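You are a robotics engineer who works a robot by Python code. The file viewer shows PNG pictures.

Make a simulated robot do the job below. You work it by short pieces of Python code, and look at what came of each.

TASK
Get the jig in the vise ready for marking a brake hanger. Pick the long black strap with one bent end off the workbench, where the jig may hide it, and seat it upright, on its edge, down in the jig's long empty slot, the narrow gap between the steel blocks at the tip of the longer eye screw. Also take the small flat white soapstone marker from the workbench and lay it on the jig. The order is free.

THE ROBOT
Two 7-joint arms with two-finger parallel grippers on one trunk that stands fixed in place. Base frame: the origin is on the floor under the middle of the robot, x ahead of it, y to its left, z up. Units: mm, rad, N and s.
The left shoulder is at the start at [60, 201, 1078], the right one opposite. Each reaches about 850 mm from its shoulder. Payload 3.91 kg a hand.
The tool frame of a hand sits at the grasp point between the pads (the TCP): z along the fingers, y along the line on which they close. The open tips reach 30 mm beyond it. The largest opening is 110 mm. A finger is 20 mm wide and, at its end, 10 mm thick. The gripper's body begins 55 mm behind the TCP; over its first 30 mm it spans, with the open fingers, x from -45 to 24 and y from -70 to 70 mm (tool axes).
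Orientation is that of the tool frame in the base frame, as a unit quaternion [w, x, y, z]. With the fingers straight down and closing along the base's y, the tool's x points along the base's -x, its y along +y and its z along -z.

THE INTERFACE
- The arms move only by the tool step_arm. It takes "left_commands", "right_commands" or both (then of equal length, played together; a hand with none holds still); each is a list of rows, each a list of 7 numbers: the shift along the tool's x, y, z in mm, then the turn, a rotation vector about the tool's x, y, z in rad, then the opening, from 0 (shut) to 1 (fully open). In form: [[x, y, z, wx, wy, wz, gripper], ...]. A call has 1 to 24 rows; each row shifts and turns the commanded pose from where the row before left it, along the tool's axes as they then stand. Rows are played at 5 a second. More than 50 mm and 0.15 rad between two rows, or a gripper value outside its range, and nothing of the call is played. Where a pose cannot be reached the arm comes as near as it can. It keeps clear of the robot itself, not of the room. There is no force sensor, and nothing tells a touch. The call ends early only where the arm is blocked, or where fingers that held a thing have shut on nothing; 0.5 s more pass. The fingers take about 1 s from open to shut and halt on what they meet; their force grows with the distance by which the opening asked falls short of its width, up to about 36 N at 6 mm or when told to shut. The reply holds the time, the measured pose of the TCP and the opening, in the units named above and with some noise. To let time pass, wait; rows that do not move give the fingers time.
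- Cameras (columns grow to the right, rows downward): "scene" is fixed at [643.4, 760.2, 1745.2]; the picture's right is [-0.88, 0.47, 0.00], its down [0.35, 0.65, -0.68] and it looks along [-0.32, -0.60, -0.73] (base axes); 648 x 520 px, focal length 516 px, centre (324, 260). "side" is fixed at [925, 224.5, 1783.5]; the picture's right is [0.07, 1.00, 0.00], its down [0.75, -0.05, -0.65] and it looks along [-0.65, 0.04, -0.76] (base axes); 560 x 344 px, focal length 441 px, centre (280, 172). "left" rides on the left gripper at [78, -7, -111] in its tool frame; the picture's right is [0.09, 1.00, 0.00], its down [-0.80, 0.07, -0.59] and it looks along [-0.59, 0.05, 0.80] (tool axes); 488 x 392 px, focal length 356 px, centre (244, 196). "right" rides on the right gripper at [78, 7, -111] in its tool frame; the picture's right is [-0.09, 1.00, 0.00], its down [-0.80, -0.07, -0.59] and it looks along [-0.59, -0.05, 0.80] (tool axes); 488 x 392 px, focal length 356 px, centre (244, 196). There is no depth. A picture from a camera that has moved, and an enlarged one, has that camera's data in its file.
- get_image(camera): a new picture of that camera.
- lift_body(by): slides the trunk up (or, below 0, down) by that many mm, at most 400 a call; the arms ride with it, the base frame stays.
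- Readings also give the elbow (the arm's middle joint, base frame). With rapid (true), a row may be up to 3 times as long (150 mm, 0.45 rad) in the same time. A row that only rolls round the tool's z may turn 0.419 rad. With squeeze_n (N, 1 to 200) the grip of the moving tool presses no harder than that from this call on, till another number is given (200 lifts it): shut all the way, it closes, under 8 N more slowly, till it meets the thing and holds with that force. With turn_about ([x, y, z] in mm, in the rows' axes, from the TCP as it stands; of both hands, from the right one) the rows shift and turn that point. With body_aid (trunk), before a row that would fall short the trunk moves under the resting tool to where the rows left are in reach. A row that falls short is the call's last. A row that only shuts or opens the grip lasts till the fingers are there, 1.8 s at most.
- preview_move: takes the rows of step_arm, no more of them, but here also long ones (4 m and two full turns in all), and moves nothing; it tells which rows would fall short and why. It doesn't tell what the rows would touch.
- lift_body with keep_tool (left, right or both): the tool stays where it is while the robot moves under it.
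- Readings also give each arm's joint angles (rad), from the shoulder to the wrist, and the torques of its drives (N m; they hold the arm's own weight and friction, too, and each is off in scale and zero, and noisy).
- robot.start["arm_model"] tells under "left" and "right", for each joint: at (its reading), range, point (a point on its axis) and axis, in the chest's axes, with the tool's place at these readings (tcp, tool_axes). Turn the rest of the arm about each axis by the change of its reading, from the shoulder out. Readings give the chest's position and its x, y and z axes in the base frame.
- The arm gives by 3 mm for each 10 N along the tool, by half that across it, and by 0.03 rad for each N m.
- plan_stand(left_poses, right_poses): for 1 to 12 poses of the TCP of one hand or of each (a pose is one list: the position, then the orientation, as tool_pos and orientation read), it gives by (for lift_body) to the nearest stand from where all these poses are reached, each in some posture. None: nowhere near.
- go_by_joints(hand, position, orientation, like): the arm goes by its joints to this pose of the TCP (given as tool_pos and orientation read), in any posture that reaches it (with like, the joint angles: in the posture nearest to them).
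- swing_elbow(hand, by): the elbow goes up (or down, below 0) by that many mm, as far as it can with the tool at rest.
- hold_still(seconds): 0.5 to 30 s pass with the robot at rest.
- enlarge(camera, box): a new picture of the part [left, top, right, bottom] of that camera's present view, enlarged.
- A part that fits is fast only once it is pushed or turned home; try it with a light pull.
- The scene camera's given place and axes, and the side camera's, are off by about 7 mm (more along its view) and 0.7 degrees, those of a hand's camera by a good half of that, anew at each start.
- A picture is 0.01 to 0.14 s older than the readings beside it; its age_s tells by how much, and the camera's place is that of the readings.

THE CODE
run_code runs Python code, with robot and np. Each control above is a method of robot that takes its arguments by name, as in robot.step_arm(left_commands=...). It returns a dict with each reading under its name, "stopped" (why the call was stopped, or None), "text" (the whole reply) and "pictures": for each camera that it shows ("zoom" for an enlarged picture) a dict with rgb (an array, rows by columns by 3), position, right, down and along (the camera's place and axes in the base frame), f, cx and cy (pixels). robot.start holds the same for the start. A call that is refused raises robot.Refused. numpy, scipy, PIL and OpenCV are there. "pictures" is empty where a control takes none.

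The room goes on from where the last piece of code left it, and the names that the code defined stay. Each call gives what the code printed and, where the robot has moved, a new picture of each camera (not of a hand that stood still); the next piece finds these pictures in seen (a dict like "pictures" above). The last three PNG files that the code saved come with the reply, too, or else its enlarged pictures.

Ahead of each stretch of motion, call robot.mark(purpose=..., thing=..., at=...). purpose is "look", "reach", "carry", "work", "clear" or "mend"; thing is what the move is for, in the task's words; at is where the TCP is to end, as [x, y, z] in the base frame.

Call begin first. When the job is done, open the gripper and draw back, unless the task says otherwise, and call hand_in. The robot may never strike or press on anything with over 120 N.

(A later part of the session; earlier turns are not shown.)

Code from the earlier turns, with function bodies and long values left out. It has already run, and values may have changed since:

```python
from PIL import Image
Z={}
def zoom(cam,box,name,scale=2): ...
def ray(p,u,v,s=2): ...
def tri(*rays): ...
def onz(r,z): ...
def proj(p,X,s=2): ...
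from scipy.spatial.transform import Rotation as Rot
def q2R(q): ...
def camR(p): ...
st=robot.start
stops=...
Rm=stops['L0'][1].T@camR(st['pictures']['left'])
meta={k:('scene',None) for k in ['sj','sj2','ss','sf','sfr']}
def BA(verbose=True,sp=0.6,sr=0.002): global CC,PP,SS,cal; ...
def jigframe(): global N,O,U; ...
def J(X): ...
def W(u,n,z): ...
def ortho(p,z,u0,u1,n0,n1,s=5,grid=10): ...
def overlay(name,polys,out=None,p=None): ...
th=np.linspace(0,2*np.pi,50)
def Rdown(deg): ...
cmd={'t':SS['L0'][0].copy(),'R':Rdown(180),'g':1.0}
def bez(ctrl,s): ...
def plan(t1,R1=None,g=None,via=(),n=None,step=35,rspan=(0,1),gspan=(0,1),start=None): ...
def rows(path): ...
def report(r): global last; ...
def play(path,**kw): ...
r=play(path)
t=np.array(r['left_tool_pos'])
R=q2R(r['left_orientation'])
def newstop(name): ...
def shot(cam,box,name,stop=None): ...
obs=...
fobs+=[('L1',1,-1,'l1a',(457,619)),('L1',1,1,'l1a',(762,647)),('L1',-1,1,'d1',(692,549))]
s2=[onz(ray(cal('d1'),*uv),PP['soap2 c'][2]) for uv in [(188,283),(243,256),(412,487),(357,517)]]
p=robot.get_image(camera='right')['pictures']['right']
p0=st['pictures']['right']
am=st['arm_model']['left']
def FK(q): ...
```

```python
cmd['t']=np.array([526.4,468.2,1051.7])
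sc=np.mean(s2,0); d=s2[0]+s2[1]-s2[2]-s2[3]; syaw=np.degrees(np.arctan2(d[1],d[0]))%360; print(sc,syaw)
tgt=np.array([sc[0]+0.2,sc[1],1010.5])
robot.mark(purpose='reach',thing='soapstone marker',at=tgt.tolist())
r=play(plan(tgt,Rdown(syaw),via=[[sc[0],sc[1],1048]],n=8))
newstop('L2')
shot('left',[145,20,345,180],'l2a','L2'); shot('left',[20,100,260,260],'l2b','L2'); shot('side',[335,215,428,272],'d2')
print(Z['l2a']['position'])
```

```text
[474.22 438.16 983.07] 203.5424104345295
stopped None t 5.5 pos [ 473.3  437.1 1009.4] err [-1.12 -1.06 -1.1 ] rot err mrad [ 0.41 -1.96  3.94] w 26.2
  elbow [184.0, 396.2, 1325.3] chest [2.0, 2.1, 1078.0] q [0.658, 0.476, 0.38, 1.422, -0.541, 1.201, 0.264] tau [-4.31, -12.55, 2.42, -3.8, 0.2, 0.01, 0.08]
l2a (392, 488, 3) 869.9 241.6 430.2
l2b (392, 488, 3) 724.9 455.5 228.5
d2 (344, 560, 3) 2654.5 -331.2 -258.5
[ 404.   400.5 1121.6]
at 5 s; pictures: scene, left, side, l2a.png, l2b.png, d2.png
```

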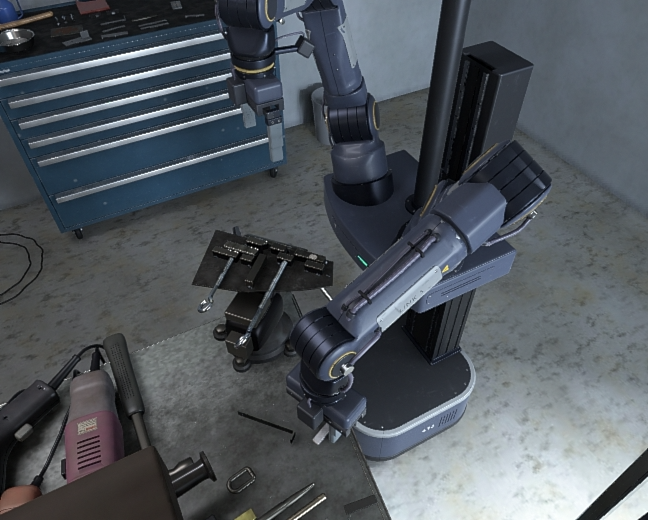

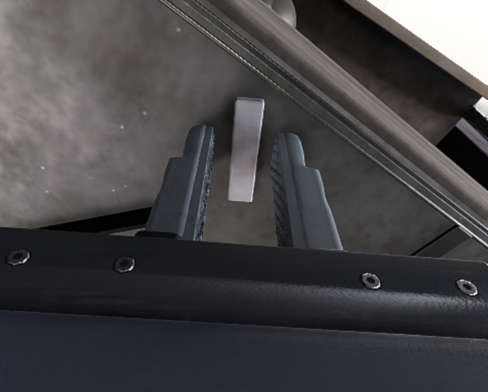

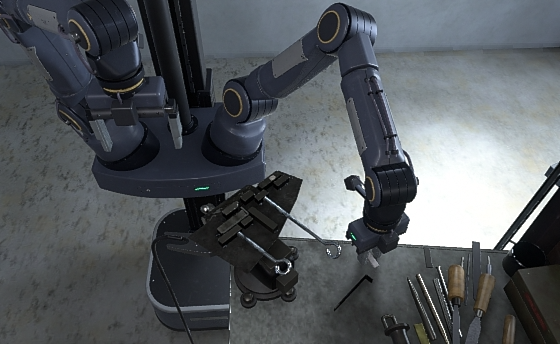

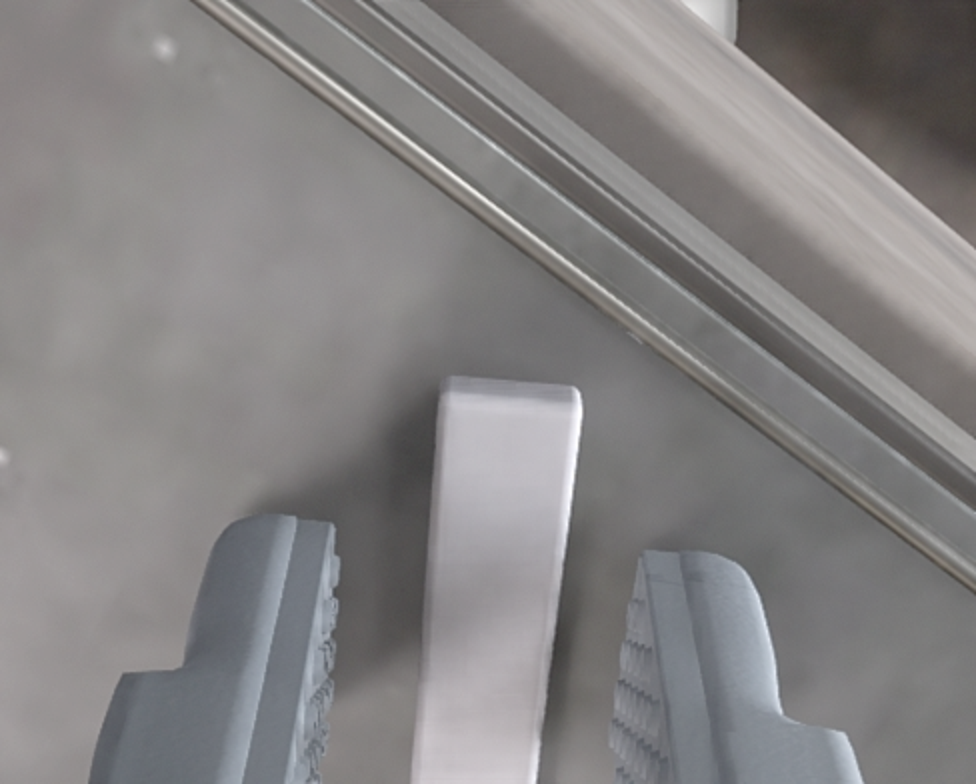

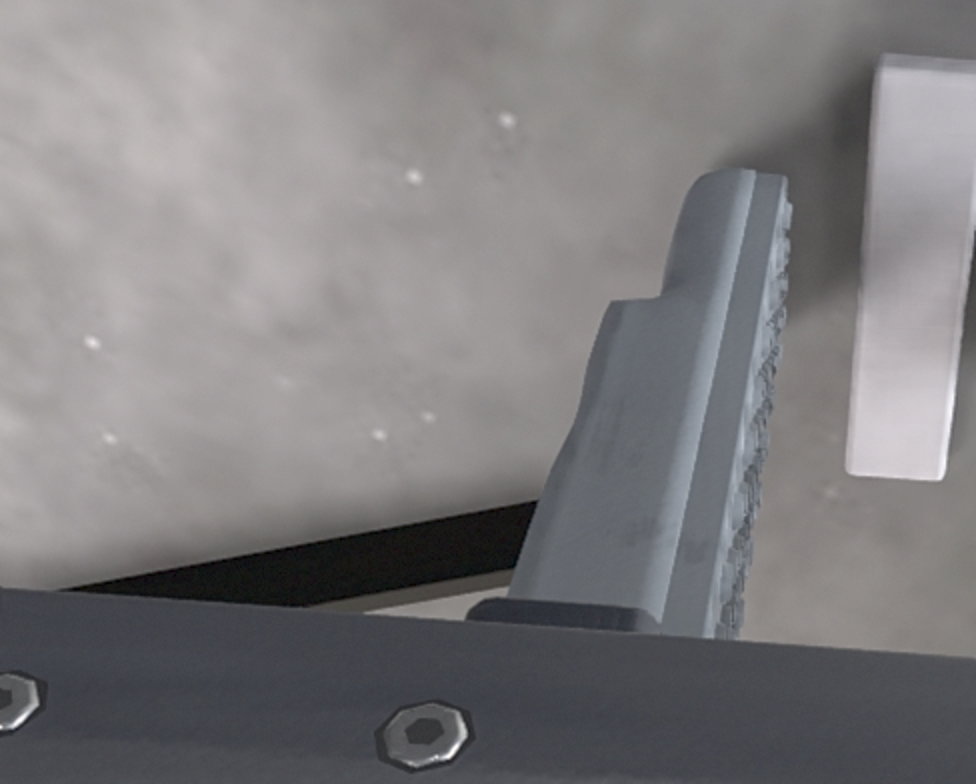

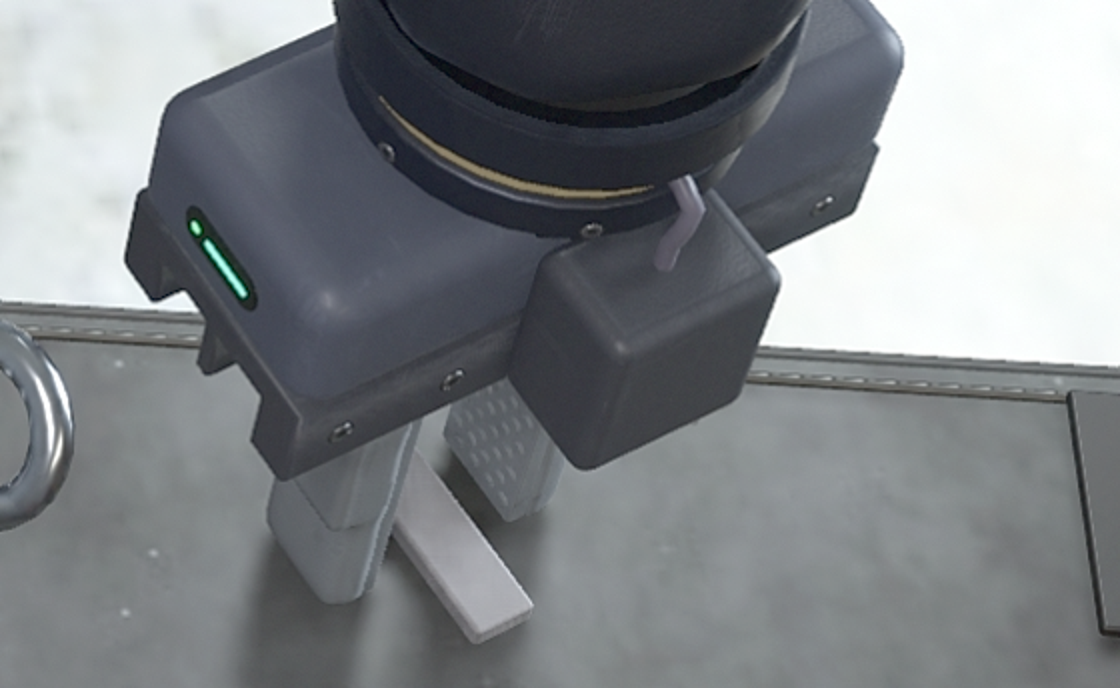

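```python
tm=np.array([78,-6.8,-111.])
a5=np.radians(5); ph=np.arcsin(0.5946)
rt=np.array([np.sin(a5),np.cos(a5),0]); al=np.array([-np.sin(ph)*np.cos(a5),np.sin(ph)*np.sin(a5),np.cos(ph)]); Rm=np.stack([rt,np.cross(al,rt),al],1)
raw=dict(stops)
def fuse(stop,pic):
    t,R,w=raw.setdefault(stop,stops[stop]); R2=camR(Z[pic])@Rm.T
    dr=Rot.from_matrix(R.T@R2).as_rotvec(); Rf=R@Rot.from_rotvec(dr/2).as_matrix()
    t2=Z[pic]['position']-Rf@tm
    stops[stop]=((t+t2)/2,Rf,w); print(stop,t,t2,dr*1000)
fuse('L0','l0');fuse('L1','l1a');fuse('L2','l2a')
obs+=[('spot4','l2b',(414,177)),('spot5','l2b',(506,120)),('spot3','l2b',(92,343)),('spot7','l2b',(110,438)),('spot2','l2b',(379,435)),('spot6','l2b',(429,417)),
      ('soap2 c','l2b',(943,479)),('soap2 d','l2b',(848,472))]
fobs+=[('L2',1,-1,'l2a',(333,522)),('L2',1,1,'l2a',(641,550)),('L2',-1,1,'d2',(506,522)),('L2',1,1,'d2',(443,440))]
BA(False,sp=0.45,sr=0.0015)
print(SS['L2'][0],[PP['spot%d'%i][2].round(2) for i in range(1,9)],PP['soap2 c'],PP['soap2 d'])
```

```text
L0 [ 250.9  368.  1264.8] [ 251.56  368.69 1266.03] [ 0.64  0.37 -0.54]
L1 [ 526.   468.3 1051.9] [ 526.42  468.77 1051.47] [ 2.9   3.1  -3.36]
L2 [ 473.3  437.1 1009.4] [ 473.08  437.64 1010.69] [ 1.26  1.31 -1.96]
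cost 31.718935152079816 n 152 finger [-0.34  0.79  0.07]
scene [  2.24   0.02  -4.45  15.69 -11.1   -2.5 ]
side [-0.61  1.07 -5.6   2.73 -4.9  -8.95]
left [ 0.62  0.72 -2.22  2.11 -0.84 -9.  ]
L0 [ 0.24 -0.07  0.16 -0.31  0.26 -0.02]
R0 [-0.4   0.11 -0.03 -0.46  0.06 -0.05]
L1 [-0.03  0.02  0.04 -0.19 -0.1  -0.2 ]
L2 [ 0.16 -0.08 -0.19  0.53 -0.19 -0.45]
  big ('strap inner top', 'l0', array([-0.55,  0.18]))
  big ("('L2', 1, 1)", 'd2', array([-0.04, -0.61]))
[ 473.35  437.29 1009.86] [np.float64(979.52), np.float64(979.48), np.float64(979.55), np.float64(979.49), np.float64(979.44), np.float64(979.38), np.float64(979.46), np.float64(979.81)] [494.99 454.04 983.53] [499.87 443.59 983.19]
at 5 s; pictures: none, as the robot has not moved
```

```python
r=play([dict(cmd,g=0.0)],squeeze_n=14)
jigframe()
syaw2=np.degrees(np.arctan2(U[1],U[0]))+22
hov=W(-27,41,1198)
path=plan(hov,Rdown(syaw2),via=[[474,438,1200],W(15,100,1255)],step=40,rspan=(0.15,0.9))
for p in path: print(J(p['t']))
print(robot.preview_move(left_commands=rows(path))['text'])
```

```text
stopped None t 7.2 pos [ 473.3  436.9 1009.4] err [-1.12 -1.26 -1.1 ] rot err mrad [1.55 2.37 1.98] w 11.2
  elbow [183.6, 392.8, 1325.9] chest [1.8, 2.0, 1077.9] q [0.656, 0.478, 0.38, 1.419, -0.541, 1.206, 0.264] tau [-4.1, -12.25, 2.69, -4.0, 0.08, -0.17, 0.07]
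slot dir 131.05796567214972 width 4.818049540724758 O [382.53 264.94   0.  ]
[  70.25  183.03 1015.23]
[  70.1   182.76 1028.48]
[  69.48  181.77 1048.8 ]
[  67.9   179.33 1074.66]
[  64.76  174.58 1104.4 ]
[  59.37  166.5  1136.05]
[  50.98  154.01 1167.1 ]
[  39.    136.3  1194.12]
[  23.65  113.78 1212.66]
[   7.02   89.6  1219.36]
[  -7.63   68.5  1215.91]
[ -18.36   53.19 1207.97]
[ -24.81   44.08 1200.85]
[ -27.   41. 1198.]
every row is in reach
at 7 s; pictures: scene, left, side
```

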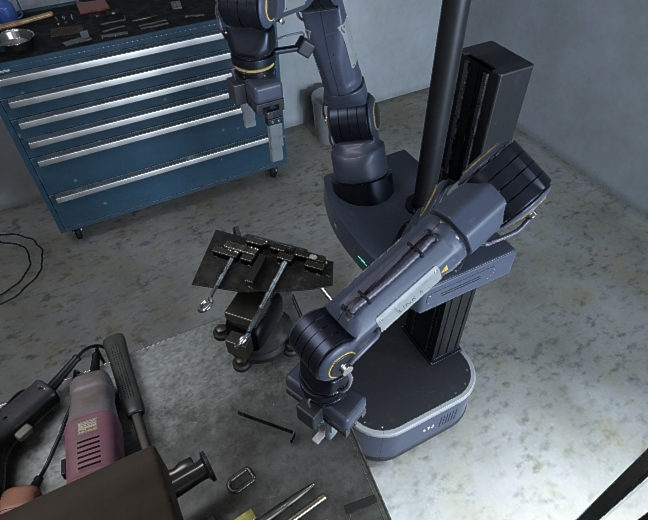

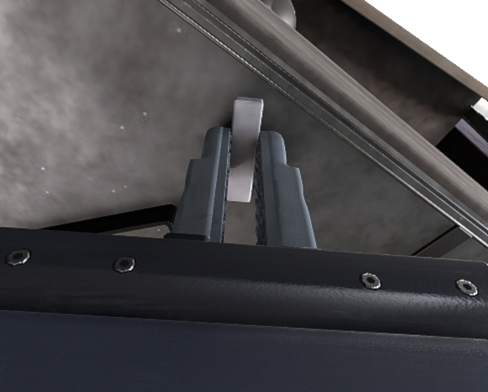

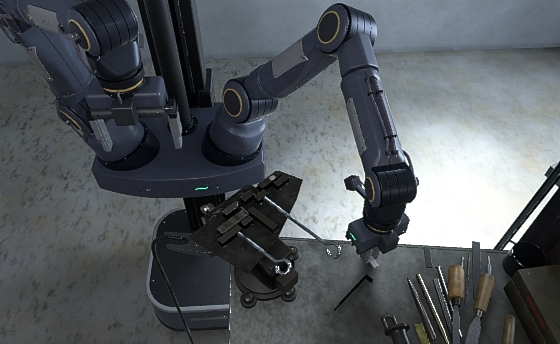

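```python
robot.mark(purpose='carry',thing='soapstone marker',at=W(-27,41,1171).tolist())
r=play(path)
newstop('L3')
shot('left',[90,30,290,190],'l3a','L3'); shot('left',[110,110,270,238],'l3b','L3'); shot('side',[240,165,333,222],'d3')
fuse('L3','l3a')
for nm in ['l3a','l3b']:
    print(nm,{k:proj(cal(nm),PP[k]).round() .tolist() for k in PP if k[0]!='s'})
```

```text
stopped None t 11.2 pos [ 428.5  269.1 1195.9] err [-2.68 -2.41 -2.1 ] rot err mrad [ 7.23  4.44 -4.04] w 11.1
  elbow [128.4, 341.6, 1379.5] chest [1.9, 1.7, 1077.7] q [0.405, 0.213, 0.66, 1.408, -0.468, 1.649, -0.234] tau [-3.0, -10.48, 2.78, -4.94, 0.12, -0.02, 0.07]
l3a (392, 488, 3) 869.9 375.8 405.8
l3b (392, 488, 3) 1087.4 408.7 263.1
d3 (344, 560, 3) 2654.5 240.9 42.5
L3 [ 428.5  269.1 1195.9] [ 429.57  269.91 1196.53] [ 0.55 -0.74 -0.94]
l3a {'B1': [154.0, 858.0], 'B2': [43.0, 819.0], 'B3': [100.0, 660.0], 'B4': [219.0, 703.0], 'F1': [515.0, 439.0], 'F2': [405.0, 391.0], 'F3': [530.0, 89.0], 'F4': [650.0, 153.0], 'F4b': [658.0, 116.0], 'L1': [275.0, 567.0], 'L2': [150.0, 515.0], 'L3': [313.0, 41.0], 'L4': [455.0, 115.0], 'S1': [345.0, 797.0], 'S1b': [365.0, 737.0], 'S2': [246.0, 755.0], 'S3': [320.0, 579.0], 'S4': [428.0, 626.0], 'X1': [746.0, 1124.0], 'X2': [789.0, 1060.0], 'X3': [314.0, 910.0], 'X4': [282.0, 980.0], 'plate c1': [329.0, -147.0], 'plate c2': [915.0, -49.0]}
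l3b {'B1': [71.0, 584.0], 'B2': [-68.0, 535.0], 'B3': [4.0, 337.0], 'B4': [151.0, 391.0], 'F1': [522.0, 60.0], 'F2': [384.0, 0.0], 'F3': [541.0, -377.0], 'F4': [691.0, -297.0], 'F4b': [700.0, -343.0], 'L1': [222.0, 220.0], 'L2': [66.0, 155.0], 'L3': [269.0, -436.0], 'L4': [447.0, -345.0], 'S1': [310.0, 508.0], 'S1b': [334.0, 433.0], 'S2': [185.0, 455.0], 'S3': [278.0, 236.0], 'S4': [413.0, 295.0], 'X1': [811.0, 917.0], 'X2': [864.0, 837.0], 'X3': [270.0, 650.0], 'X4': [231.0, 737.0], 'plate c1': [289.0, -672.0], 'plate c2': [1022.0, -549.0]}
at 11 s; pictures: scene, left, side, l3a.png, l3b.png, d3.png
```

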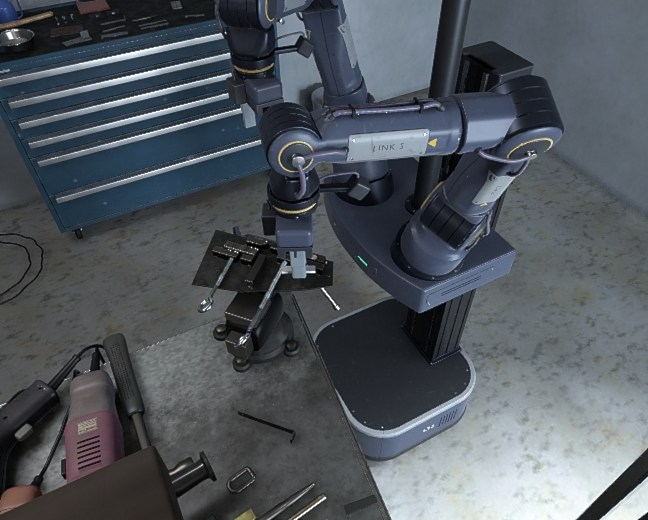

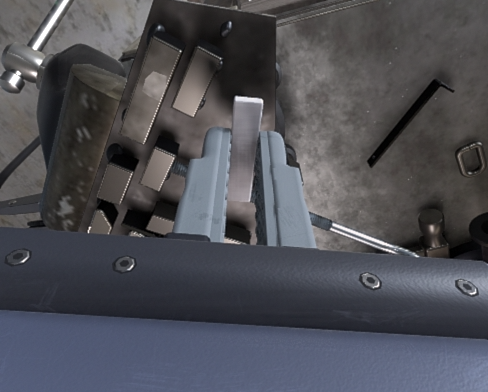

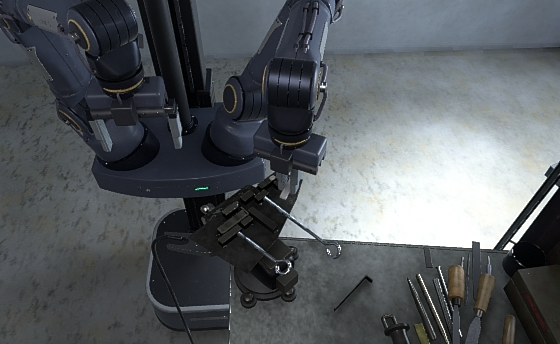

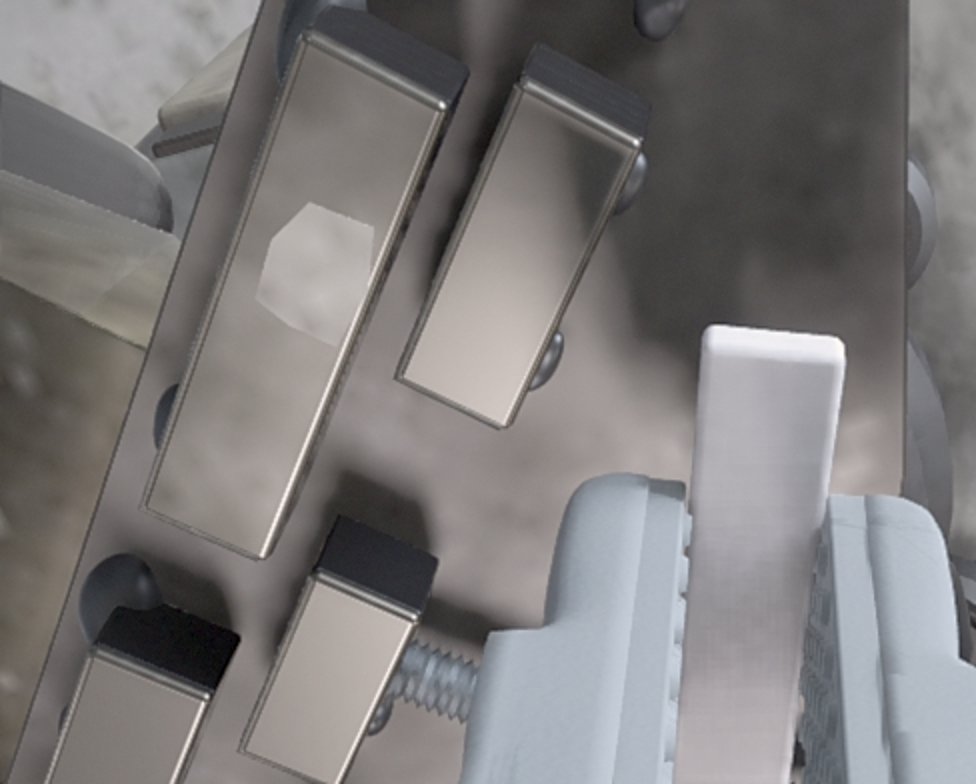

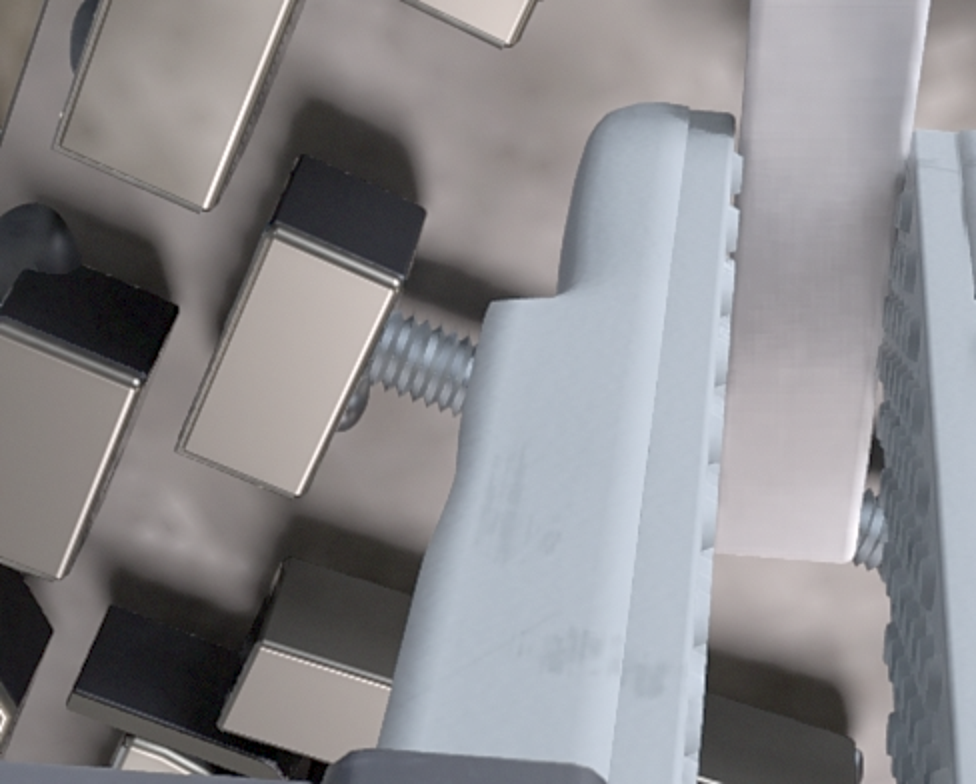

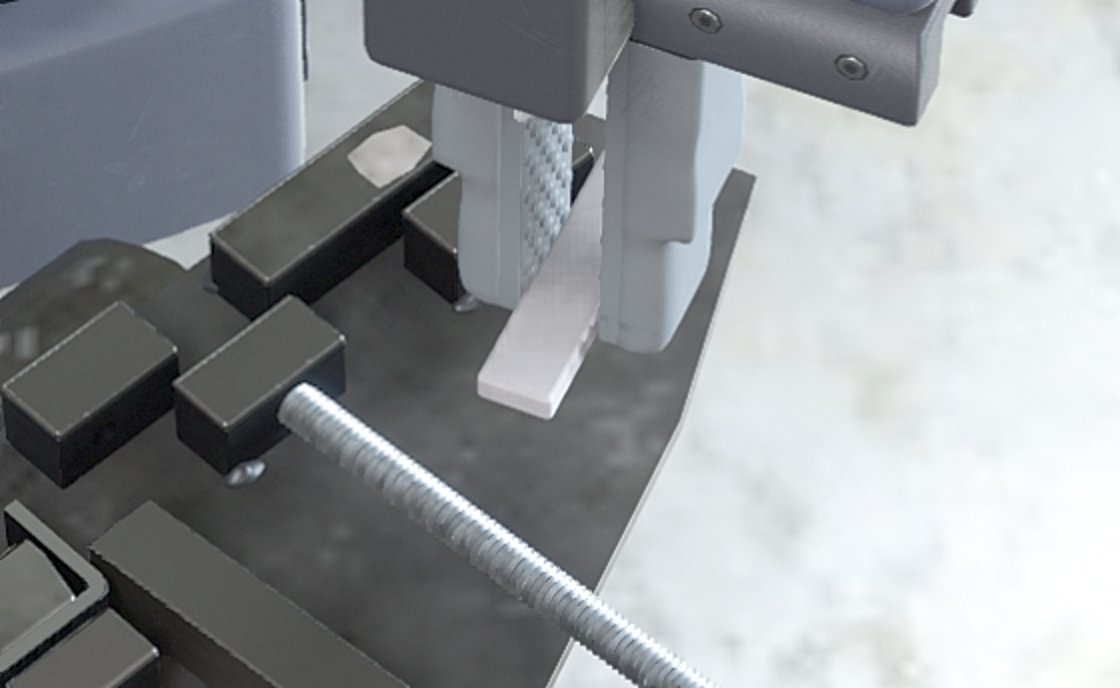

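```python
obs+=[('L3','l3a',(305,36)),('L4','l3a',(447,107)),('L1','l3a',(263,558)),('L2','l3a',(143,508)),
      ('F3','l3a',(519,82)),('F4','l3a',(641,143)),('F1','l3a',(504,428)),('F2','l3a',(396,379)),('F4b','l3a',(651,104)),
      ('S3','l3b',(270,225)),('S4','l3b',(402,283)),('S1','l3b',(297,496)),('S2','l3b',(177,450)),('B4','l3b',(141,380)),('B1','l3b',(60,578)),('B3','l3a',(93,649))]
for nm,l in [('l3a',[(308,203),(373,228),(336,347),(256,299),(270,245)]),('sj2',[(998,467),(1035,472),(1068,489),(1057,527),(969,506)]),('dj2',[(738,124),(770,144),(718,188),(685,156),(705,135)])]:
    print(nm,[J(onz(ray(cal(nm),*uv),1153))[:2].round(1).tolist() for uv in l])
obs+=[('pa','l3a',(308,203)),('pa','sj2',(1068,489)),('pa','dj2',(738,124)),
      ('pb','l3a',(373,228)),('pb','sj2',(1057,527)),('pb','dj2',(770,144)),
      ('pc','l3a',(336,347)),('pc','sj2',(969,506)),('pc','dj2',(718,188)),
      ('pd','l3a',(256,299)),('pd','sj2',(998,467)),('pd','dj2',(685,156))]
fobs+=[('L3',1,-1,'l3a',(686,484)),('L3',1,1,'l3a',(829,495)),('L3',-1,1,'d3',(598,341))]
BA(False,sp=0.45,sr=0.0015); jigframe()
for k in PP: print(k,J(PP[k]))
print('TCP',J(SS['L3'][0]))
shot('left',[60,0,360,240],'l3c','L3')
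Image.fromarray(ortho(cal('l3c'),1140.3,-110,30,-30,80,7)).save('o1.png')
shot('left',[350,70,480,174],'l3d','L3')
```

```text
l3a [[-18.1, -11.4], [-17.5, -5.4], [-29.6, -4.6], [-28.7, -12.7], [-23.3, -13.2]]
sj2 [[-29.1, -12.3], [-24.1, -13.2], [-18.7, -11.8], [-17.4, -4.6], [-30.0, -4.1]]
dj2 [[-17.8, -11.1], [-17.1, -4.6], [-29.2, -3.8], [-28.3, -12.1], [-23.1, -13.1]]
cost 41.82684024952682 n 202 finger [-0.34  0.81  0.07]
scene [  2.8   -0.34  -4.22  15.38 -11.57  -2.11]
side [-1.47  0.93 -5.42  2.74 -4.03 -8.85]
left [ 0.7   0.68 -2.35  1.82 -1.12 -9.21]
L0 [ 0.05 -0.11  0.13 -0.3   0.36  0.02]
R0 [-0.64  0.04 -0.07 -0.5   0.11  0.09]
L1 [-0.13 -0.06  0.03 -0.23 -0.04 -0.12]
L2 [ 0.05 -0.16 -0.2   0.5  -0.12 -0.37]
L3 [ 0.72  0.29  0.09 -0.14 -0.21 -0.22]
  big ('strap inner top', 'l0', array([-0.55,  0.18]))
  big ("('L2', 1, 1)", 'd2', array([-0.05, -0.57]))
slot dir 131.05225397158776 width 4.903861693289969 O [382.27 264.78   0.  ]
B1 [ -97.34   -2.48 1152.7 ]
B2 [ -97.17  -15.15 1153.21]
B3 [ -73.14  -15.04 1153.43]
B4 [ -73.12   -2.42 1152.8 ]
F1 [ -30.05   13.63 1152.85]
F2 [ -30.13    2.54 1153.44]
F3 [  -0.05    2.41 1152.8 ]
F4 [   0.05   13.78 1152.58]
F4b [   0.15   13.77 1140.21]
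L1 [ -54.6    -2.49 1152.67]
L2 [ -54.65  -15.01 1153.2 ]
L3 [  -5.08  -15.25 1152.98]
L4 [  -4.99   -2.42 1152.72]
S1 [ -78.29   13.64 1152.89]
S1b [ -78.53   13.77 1140.91]
S2 [ -78.      2.52 1153.46]
S3 [ -53.48    2.34 1153.11]
S4 [ -53.58   13.94 1152.82]
X1 [-102.86   76.96 1153.28]
X2 [ -90.38   76.39 1153.2 ]
X3 [ -95.3    16.15 1153.35]
X4 [-107.38   16.45 1153.48]
pa [ -18.19  -10.42 1154.  ]
pb [ -17.42   -4.31 1153.41]
pc [ -29.6    -3.46 1153.61]
pd [ -28.74  -11.62 1153.64]
plate c1 [   6.09  -20.88 1139.28]
plate c2 [  23.08   28.11 1139.15]
soap a [ 60.14 214.8  983.99]
soap b [ 71.14 217.89 984.04]
soap c [ 56.68 266.7  983.99]
soap d [ 45.79 263.41 983.86]
soap2 c [ 68.74 209.15 983.55]
soap2 d [ 57.64 205.96 983.21]
spot1 [ 15.11 220.58 979.56]
spot2 [  2.1  191.41 979.53]
spot3 [-25.23 172.12 979.61]
spot4 [ 20.41 160.21 979.52]
spot5 [ 32.59 156.22 979.47]
spot6 [  9.03 190.17 979.43]
spot7 [-30.66 185.06 979.52]
spot8 [-59.92 215.55 979.87]
strap free top [-69.65 207.67 993.  ]
strap inner top [ 26.55 207.66 993.4 ]
strap tip bot [ 27.25 221.78 980.06]
strap tip top [ 28.45 221.64 992.82]
TCP [ -27.4    39.11 1196.31]
l3c (392, 488, 3) 579.9 299.3 318.8
l3d (392, 488, 3) 1338.3 -397.9 473.8
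at 11 s; pictures: l3c.png, o1.png, l3d.png
```

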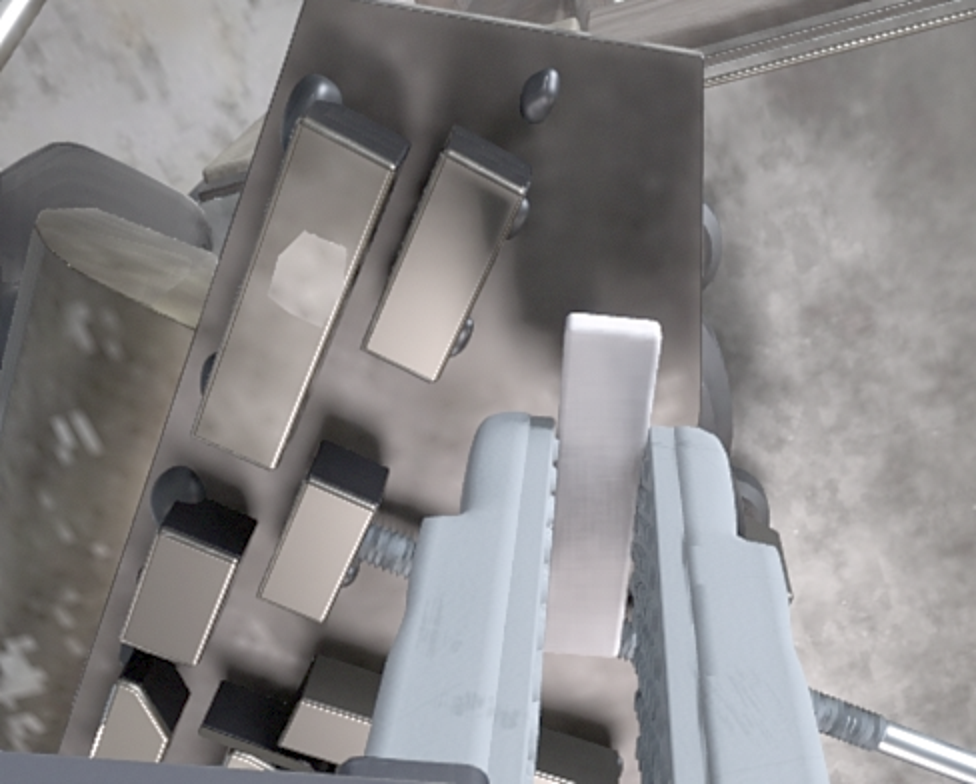

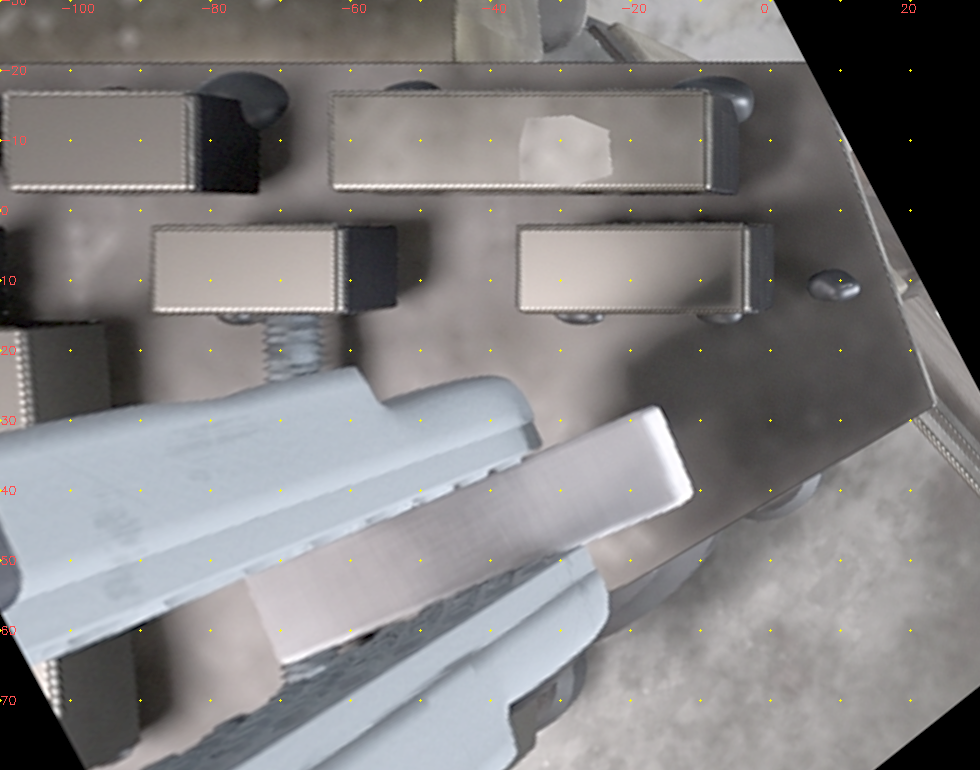

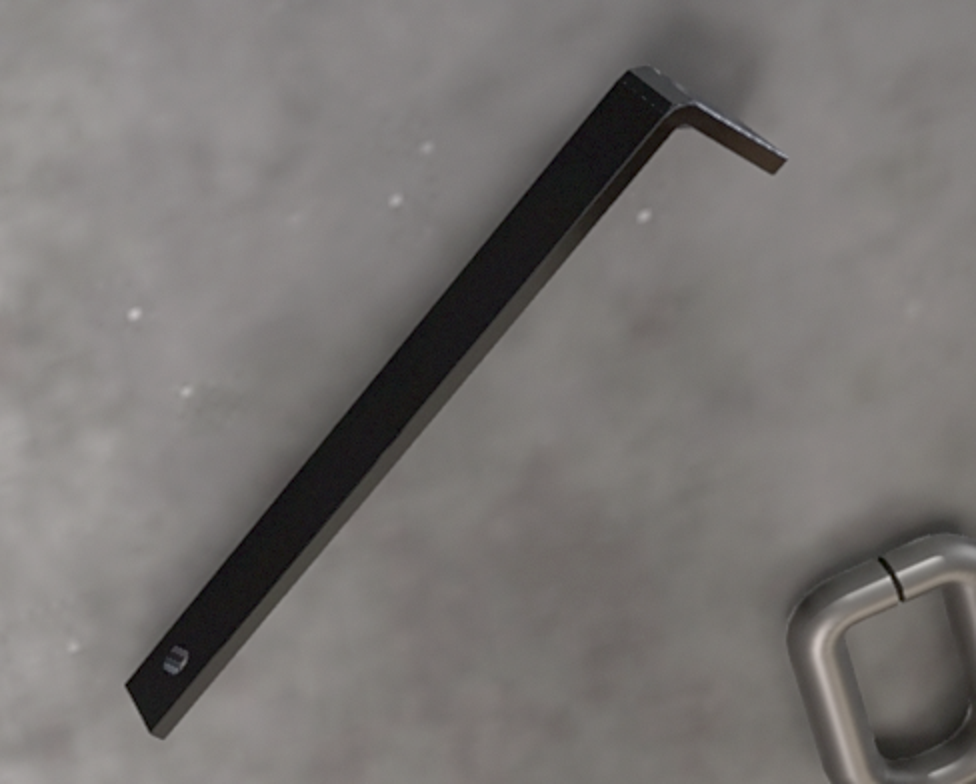

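```python
obs+=[('spot1','l3d',(644,215)),('spot2','l3d',(395,200)),('spot6','l3d',(427,148)),('spot3','l3d',(134,314)),('spot7','l3d',(186,392)),('spot8','l3d',(73,647)),
      ('strap free top','l3d',(157,737)),('strap tip top','l3d',(778,171)),('plate c2','l3c',(703,57))]
BA(False,sp=0.45,sr=0.0015); jigframe()
print('TCP',J(SS['L3'][0]),[ (k,J(PP[k])) for k in ['F4b','S1b','plate c2']])
cmd['t']=SS['L3'][0].copy()
r=play(plan(W(-26,40.5,1170.6),n=6))
newstop('L4')
shot('left',[60,0,360,240],'l4a','L4'); shot('scene',[255,235,363,322],'s4'); shot('side',[240,165,333,222],'d4')
fuse('L4','l4a'); print(J(stops['L4'][0]))
```

```text
cost 213.91967695126237 n 220 finger [-0.34  0.8   0.06]
scene [  2.23  -0.22  -4.21  15.52 -10.88  -2.4 ]
side [-1.66  1.13 -5.28  2.98 -3.79 -8.88]
left [ 0.48  0.62 -2.35  1.49  0.03 -8.56]
L0 [ 0.09 -0.12  0.15  0.47  0.79  0.33]
R0 [-0.64  0.08 -0.11 -0.53  0.11  0.1 ]
L1 [-0.11 -0.11 -0.03 -0.65  0.23  0.41]
L2 [ 0.02 -0.13 -0.18  0.56 -0.14 -0.49]
L3 [ 0.65  0.29  0.15 -1.08 -0.93 -1.15]
  big ('strap inner top', 'l0', array([-0.58,  0.15]))
  big ('spot8', 'l1b', array([ 0.09, -0.67]))
  big ('spot8', 'l3d', array([19.89,  0.83]))
  big ("('L2', 1, 1)", 'd2', array([-0.04, -0.56]))
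slot dir 131.09686673631563 width 4.905020542550972 O [382.25 264.76   0.  ]
TCP [ -27.38   39.06 1196.37] [('F4b', array([   0.15,   13.8 , 1140.21])), ('S1b', array([ -78.52,   13.73, 1140.89])), ('plate c2', array([  23.12,   28.13, 1139.13]))]
stopped None t 12.7 pos [ 428.7  271.9 1170.8] err [-1.17  0.12  0.2 ] rot err mrad [ 6.76  2.49 -2.09] w 11.1
  elbow [122.4, 343.2, 1380.3] chest [1.9, 1.7, 1077.7] q [0.429, 0.209, 0.642, 1.485, -0.464, 1.567, -0.239] tau [-2.88, -10.19, 2.76, -5.19, 0.05, -0.01, 0.08]
l4a (392, 488, 3) 579.9 299.3 318.8
s4 (520, 648, 3) 3081.8 413.7 149.4
d4 (344, 560, 3) 2654.5 240.9 42.5
L4 [ 428.7  271.9 1170.8] [ 430.53  272.15 1171.45] [-1.06  0.3  -1.86]
[ -25.65   40.47 1171.13]
at 13 s; pictures: scene, left, side, l4a.png, s4.png, d4.png
```

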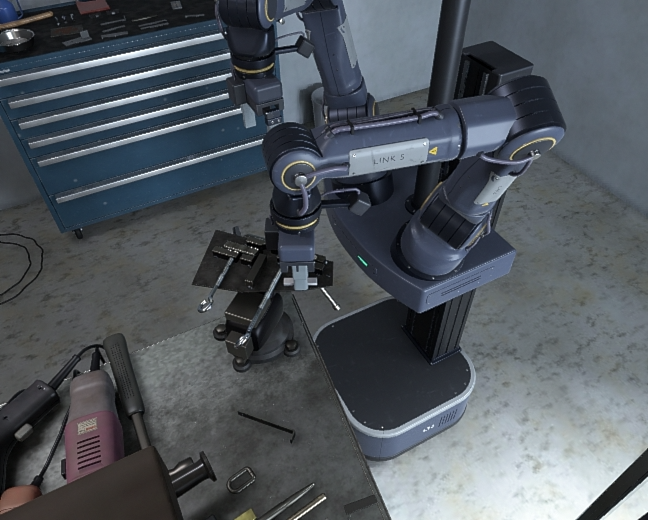

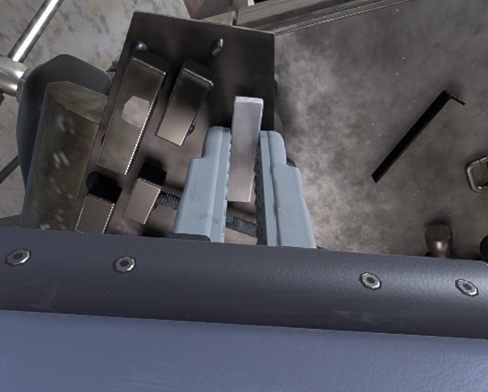

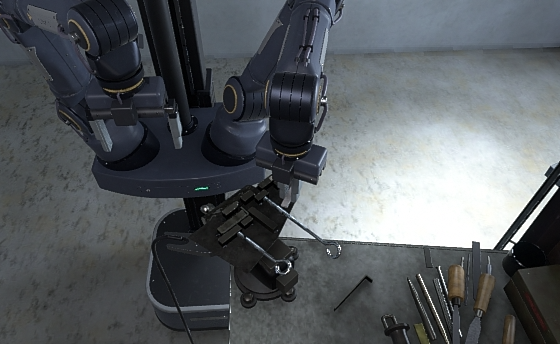

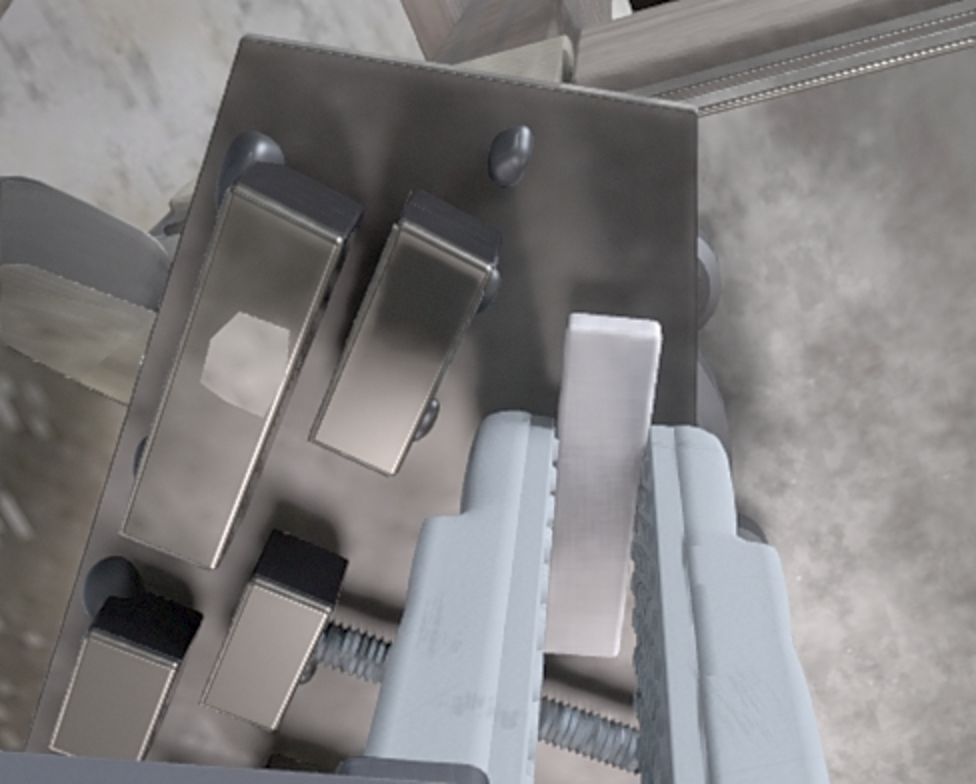

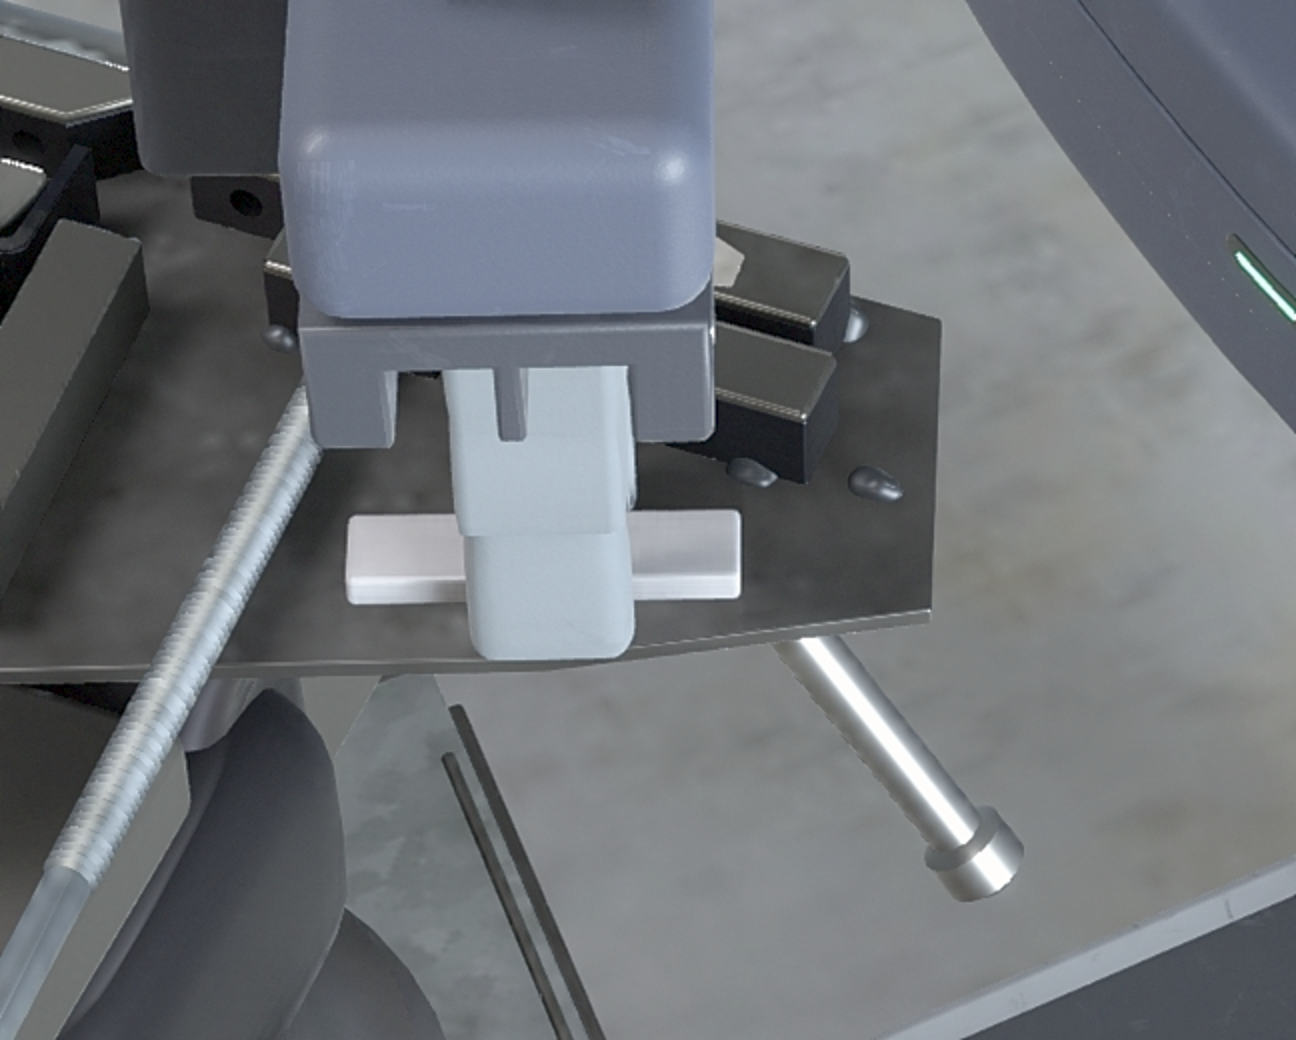

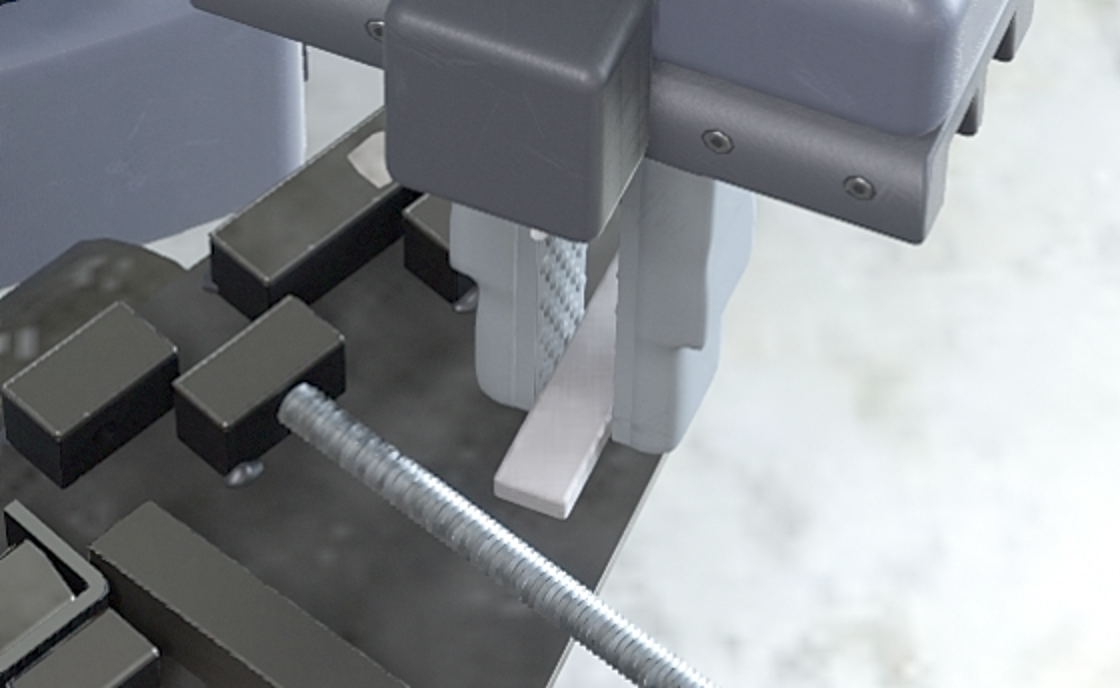

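```python
obs=[o for o in obs if not(o[0]=='spot8' and o[1]=='l3d')]
obs+=[('L3','l4a',(234,187)),('L4','l4a',(343,241)),('L1','l4a',(215,568)),('L2','l4a',(121,532)),('F3','l4a',(398,223)),('F4','l4a',(492,269)),('F1','l4a',(393,476)),('F2','l4a',(310,440)),
      ('S3','l4a',(253,577)),('S4','l4a',(332,609)),('S1','l4a',(274,731)),('S2','l4a',(200,703)),('B4','l4a',(177,663)),('B3','l4a',(89,631)),('B2','l4a',(49,750)),
      ('pa','l4a',(241,312)),('pb','l4a',(290,330)),('pc','l4a',(263,416)),('pd','l4a',(201,383))]
BA(False,sp=0.45,sr=0.0015); jigframe(); print(J(SS['L4'][0]))
Image.fromarray(np.vstack([ortho(cal(k),993,-80,40,195,228,9) for k in ['l1b','ss','ds','l3d']])).save('o1.png')
def boxpts(u0,u1,n0,n1,z): return [W(u,n,z) for u in np.linspace(u0,u1,8) for n in np.linspace(n0,n1,4)]
OB={'eye':[W(-56.5+15*np.cos(a)*np.cos(b),174+15*np.sin(a)*np.cos(b),1147+15*np.sin(b)) for a in th[::2] for b in np.linspace(-1.5,1.5,9)],
    'screw':[W(-62+9*s,15+145*s,1147+dz) for s in np.linspace(0,1,30) for dz in(-4,4)],
    'blocks':boxpts(-97,0,-15,14,1153)+boxpts(-107,-90,16,77,1153),
    'plate':[W(*(np.array(a)*(1-s)+np.array(b)*s),1140) for a,b in [((6,-21),(23,28)),((23,28),(-20,53)),((-20,53),(-103,88))] for s in np.linspace(0,1,15)]}
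def clear(p):
    w=p['g']*55; out={}
    boxes=[((-10,-w-15,-55),(10,w+15,30)),((-24,-57,-105),(24,57,-55)),((-46,-17,-115),(-20,17,-58)),((30,-25,-140),(100,15,-95))]
    for k,pts in OB.items():
        Q=(np.array(pts)-p['t'])@p['R']
        d=min(np.linalg.norm(np.maximum(0,np.maximum(np.array(a)-Q,Q-np.array(b))),axis=1).min() for a,b in boxes)
        dc=np.hypot(np.maximum(0,np.hypot(Q[:,0],Q[:,1])-38),np.maximum(0,Q[:,2]+105)).min()
        out[k]=round(float(min(d,dc)))
    return out
cmd['t']=SS['L4'][0].copy()
jyaw=np.degrees(np.arctan2(U[1],U[0]))
rel=dict(cmd,g=18/110)
path=[rel]+plan(W(15,208,1040),Rdown(jyaw),23/110,via=[W(-25.6,40.5,1275),W(50,190,1230),W(35,220,1130)],step=38,rspan=(0.15,0.7),gspan=(0.3,0.6),start=rel)
for p in path: print(J(p['t']),clear(p))
print(clear({'t':W(4,207,1017),'R':Rdown(jyaw),'g':0.2}))
print(robot.preview_move(left_commands=rows(path))['text'])
```

```text
cost 52.88946514305878 n 256 finger [-0.34  0.81  0.07]
scene [  2.19  -0.2   -4.42  15.6  -10.98  -2.37]
side [-1.35  1.06 -5.55  2.85 -4.21 -8.75]
left [ 0.53  0.76 -2.34  2.38 -0.21 -8.98]
L0 [ 0.19 -0.13  0.25  0.45  0.22  0.35]
R0 [-0.55  0.01  0.01 -0.43  0.09  0.05]
L1 [-0.07 -0.1   0.02 -0.23 -0.05 -0.01]
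L2 [ 0.08 -0.2  -0.21  0.58 -0.14 -0.36]
L3 [ 0.83  0.23  0.21 -0.97 -0.5  -0.04]
L4 [-0.37  0.19 -0.31 -0.25  0.58 -0.85]
  big ('strap inner top', 'l0', array([-0.57,  0.18]))
  big ("('L2', 1, 1)", 'd2', array([-0.04, -0.6 ]))
slot dir 131.05669931988535 width 4.92313694809161 O [382.41 264.7    0.  ]
[ -25.1    40.26 1170.81]
[ -25.1    40.26 1170.81] {'eye': 96, 'screw': 18, 'blocks': 1, 'plate': 1}
[ -25.06   40.4  1175.76] {'eye': 97, 'screw': 18, 'blocks': 1, 'plate': 6}
[ -24.15   42.4  1189.4 ] {'eye': 96, 'screw': 21, 'blocks': 7, 'plate': 19}
[ -20.02   51.15 1208.15] {'eye': 93, 'screw': 35, 'blocks': 28, 'plate': 38}
[ -10.62   71.68 1222.64] {'eye': 85, 'screw': 52, 'blocks': 51, 'plate': 53}
[   1.73  100.48 1224.58] {'eye': 72, 'screw': 61, 'blocks': 73, 'plate': 61}
[  13.55  131.16 1214.24] {'eye': 62, 'screw': 64, 'blocks': 97, 'plate': 73}
[  22.72  159.54 1194.09] {'eye': 58, 'screw': 65, 'blocks': 116, 'plate': 91}
[  27.96  182.56 1166.92] {'eye': 59, 'screw': 69, 'blocks': 124, 'plate': 110}
[  29.01  198.35 1136.23] {'eye': 47, 'screw': 60, 'blocks': 121, 'plate': 105}
[  26.78  206.9  1105.9 ] {'eye': 29, 'screw': 47, 'blocks': 118, 'plate': 100}
[  22.88  209.9  1079.17] {'eye': 23, 'screw': 44, 'blocks': 117, 'plate': 99}
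[  18.92  209.74 1058.29] {'eye': 20, 'screw': 42, 'blocks': 114, 'plate': 98}
[  16.06  208.59 1044.79] {'eye': 17, 'screw': 39, 'blocks': 111, 'plate': 96}
[  15.  208. 1040.] {'eye': 16, 'screw': 38, 'blocks': 110, 'plate': 95}
{'eye': 12, 'screw': 34, 'blocks': 106, 'plate': 91}
every row is in reach
at 13 s; pictures: scene, side, o1.png
```

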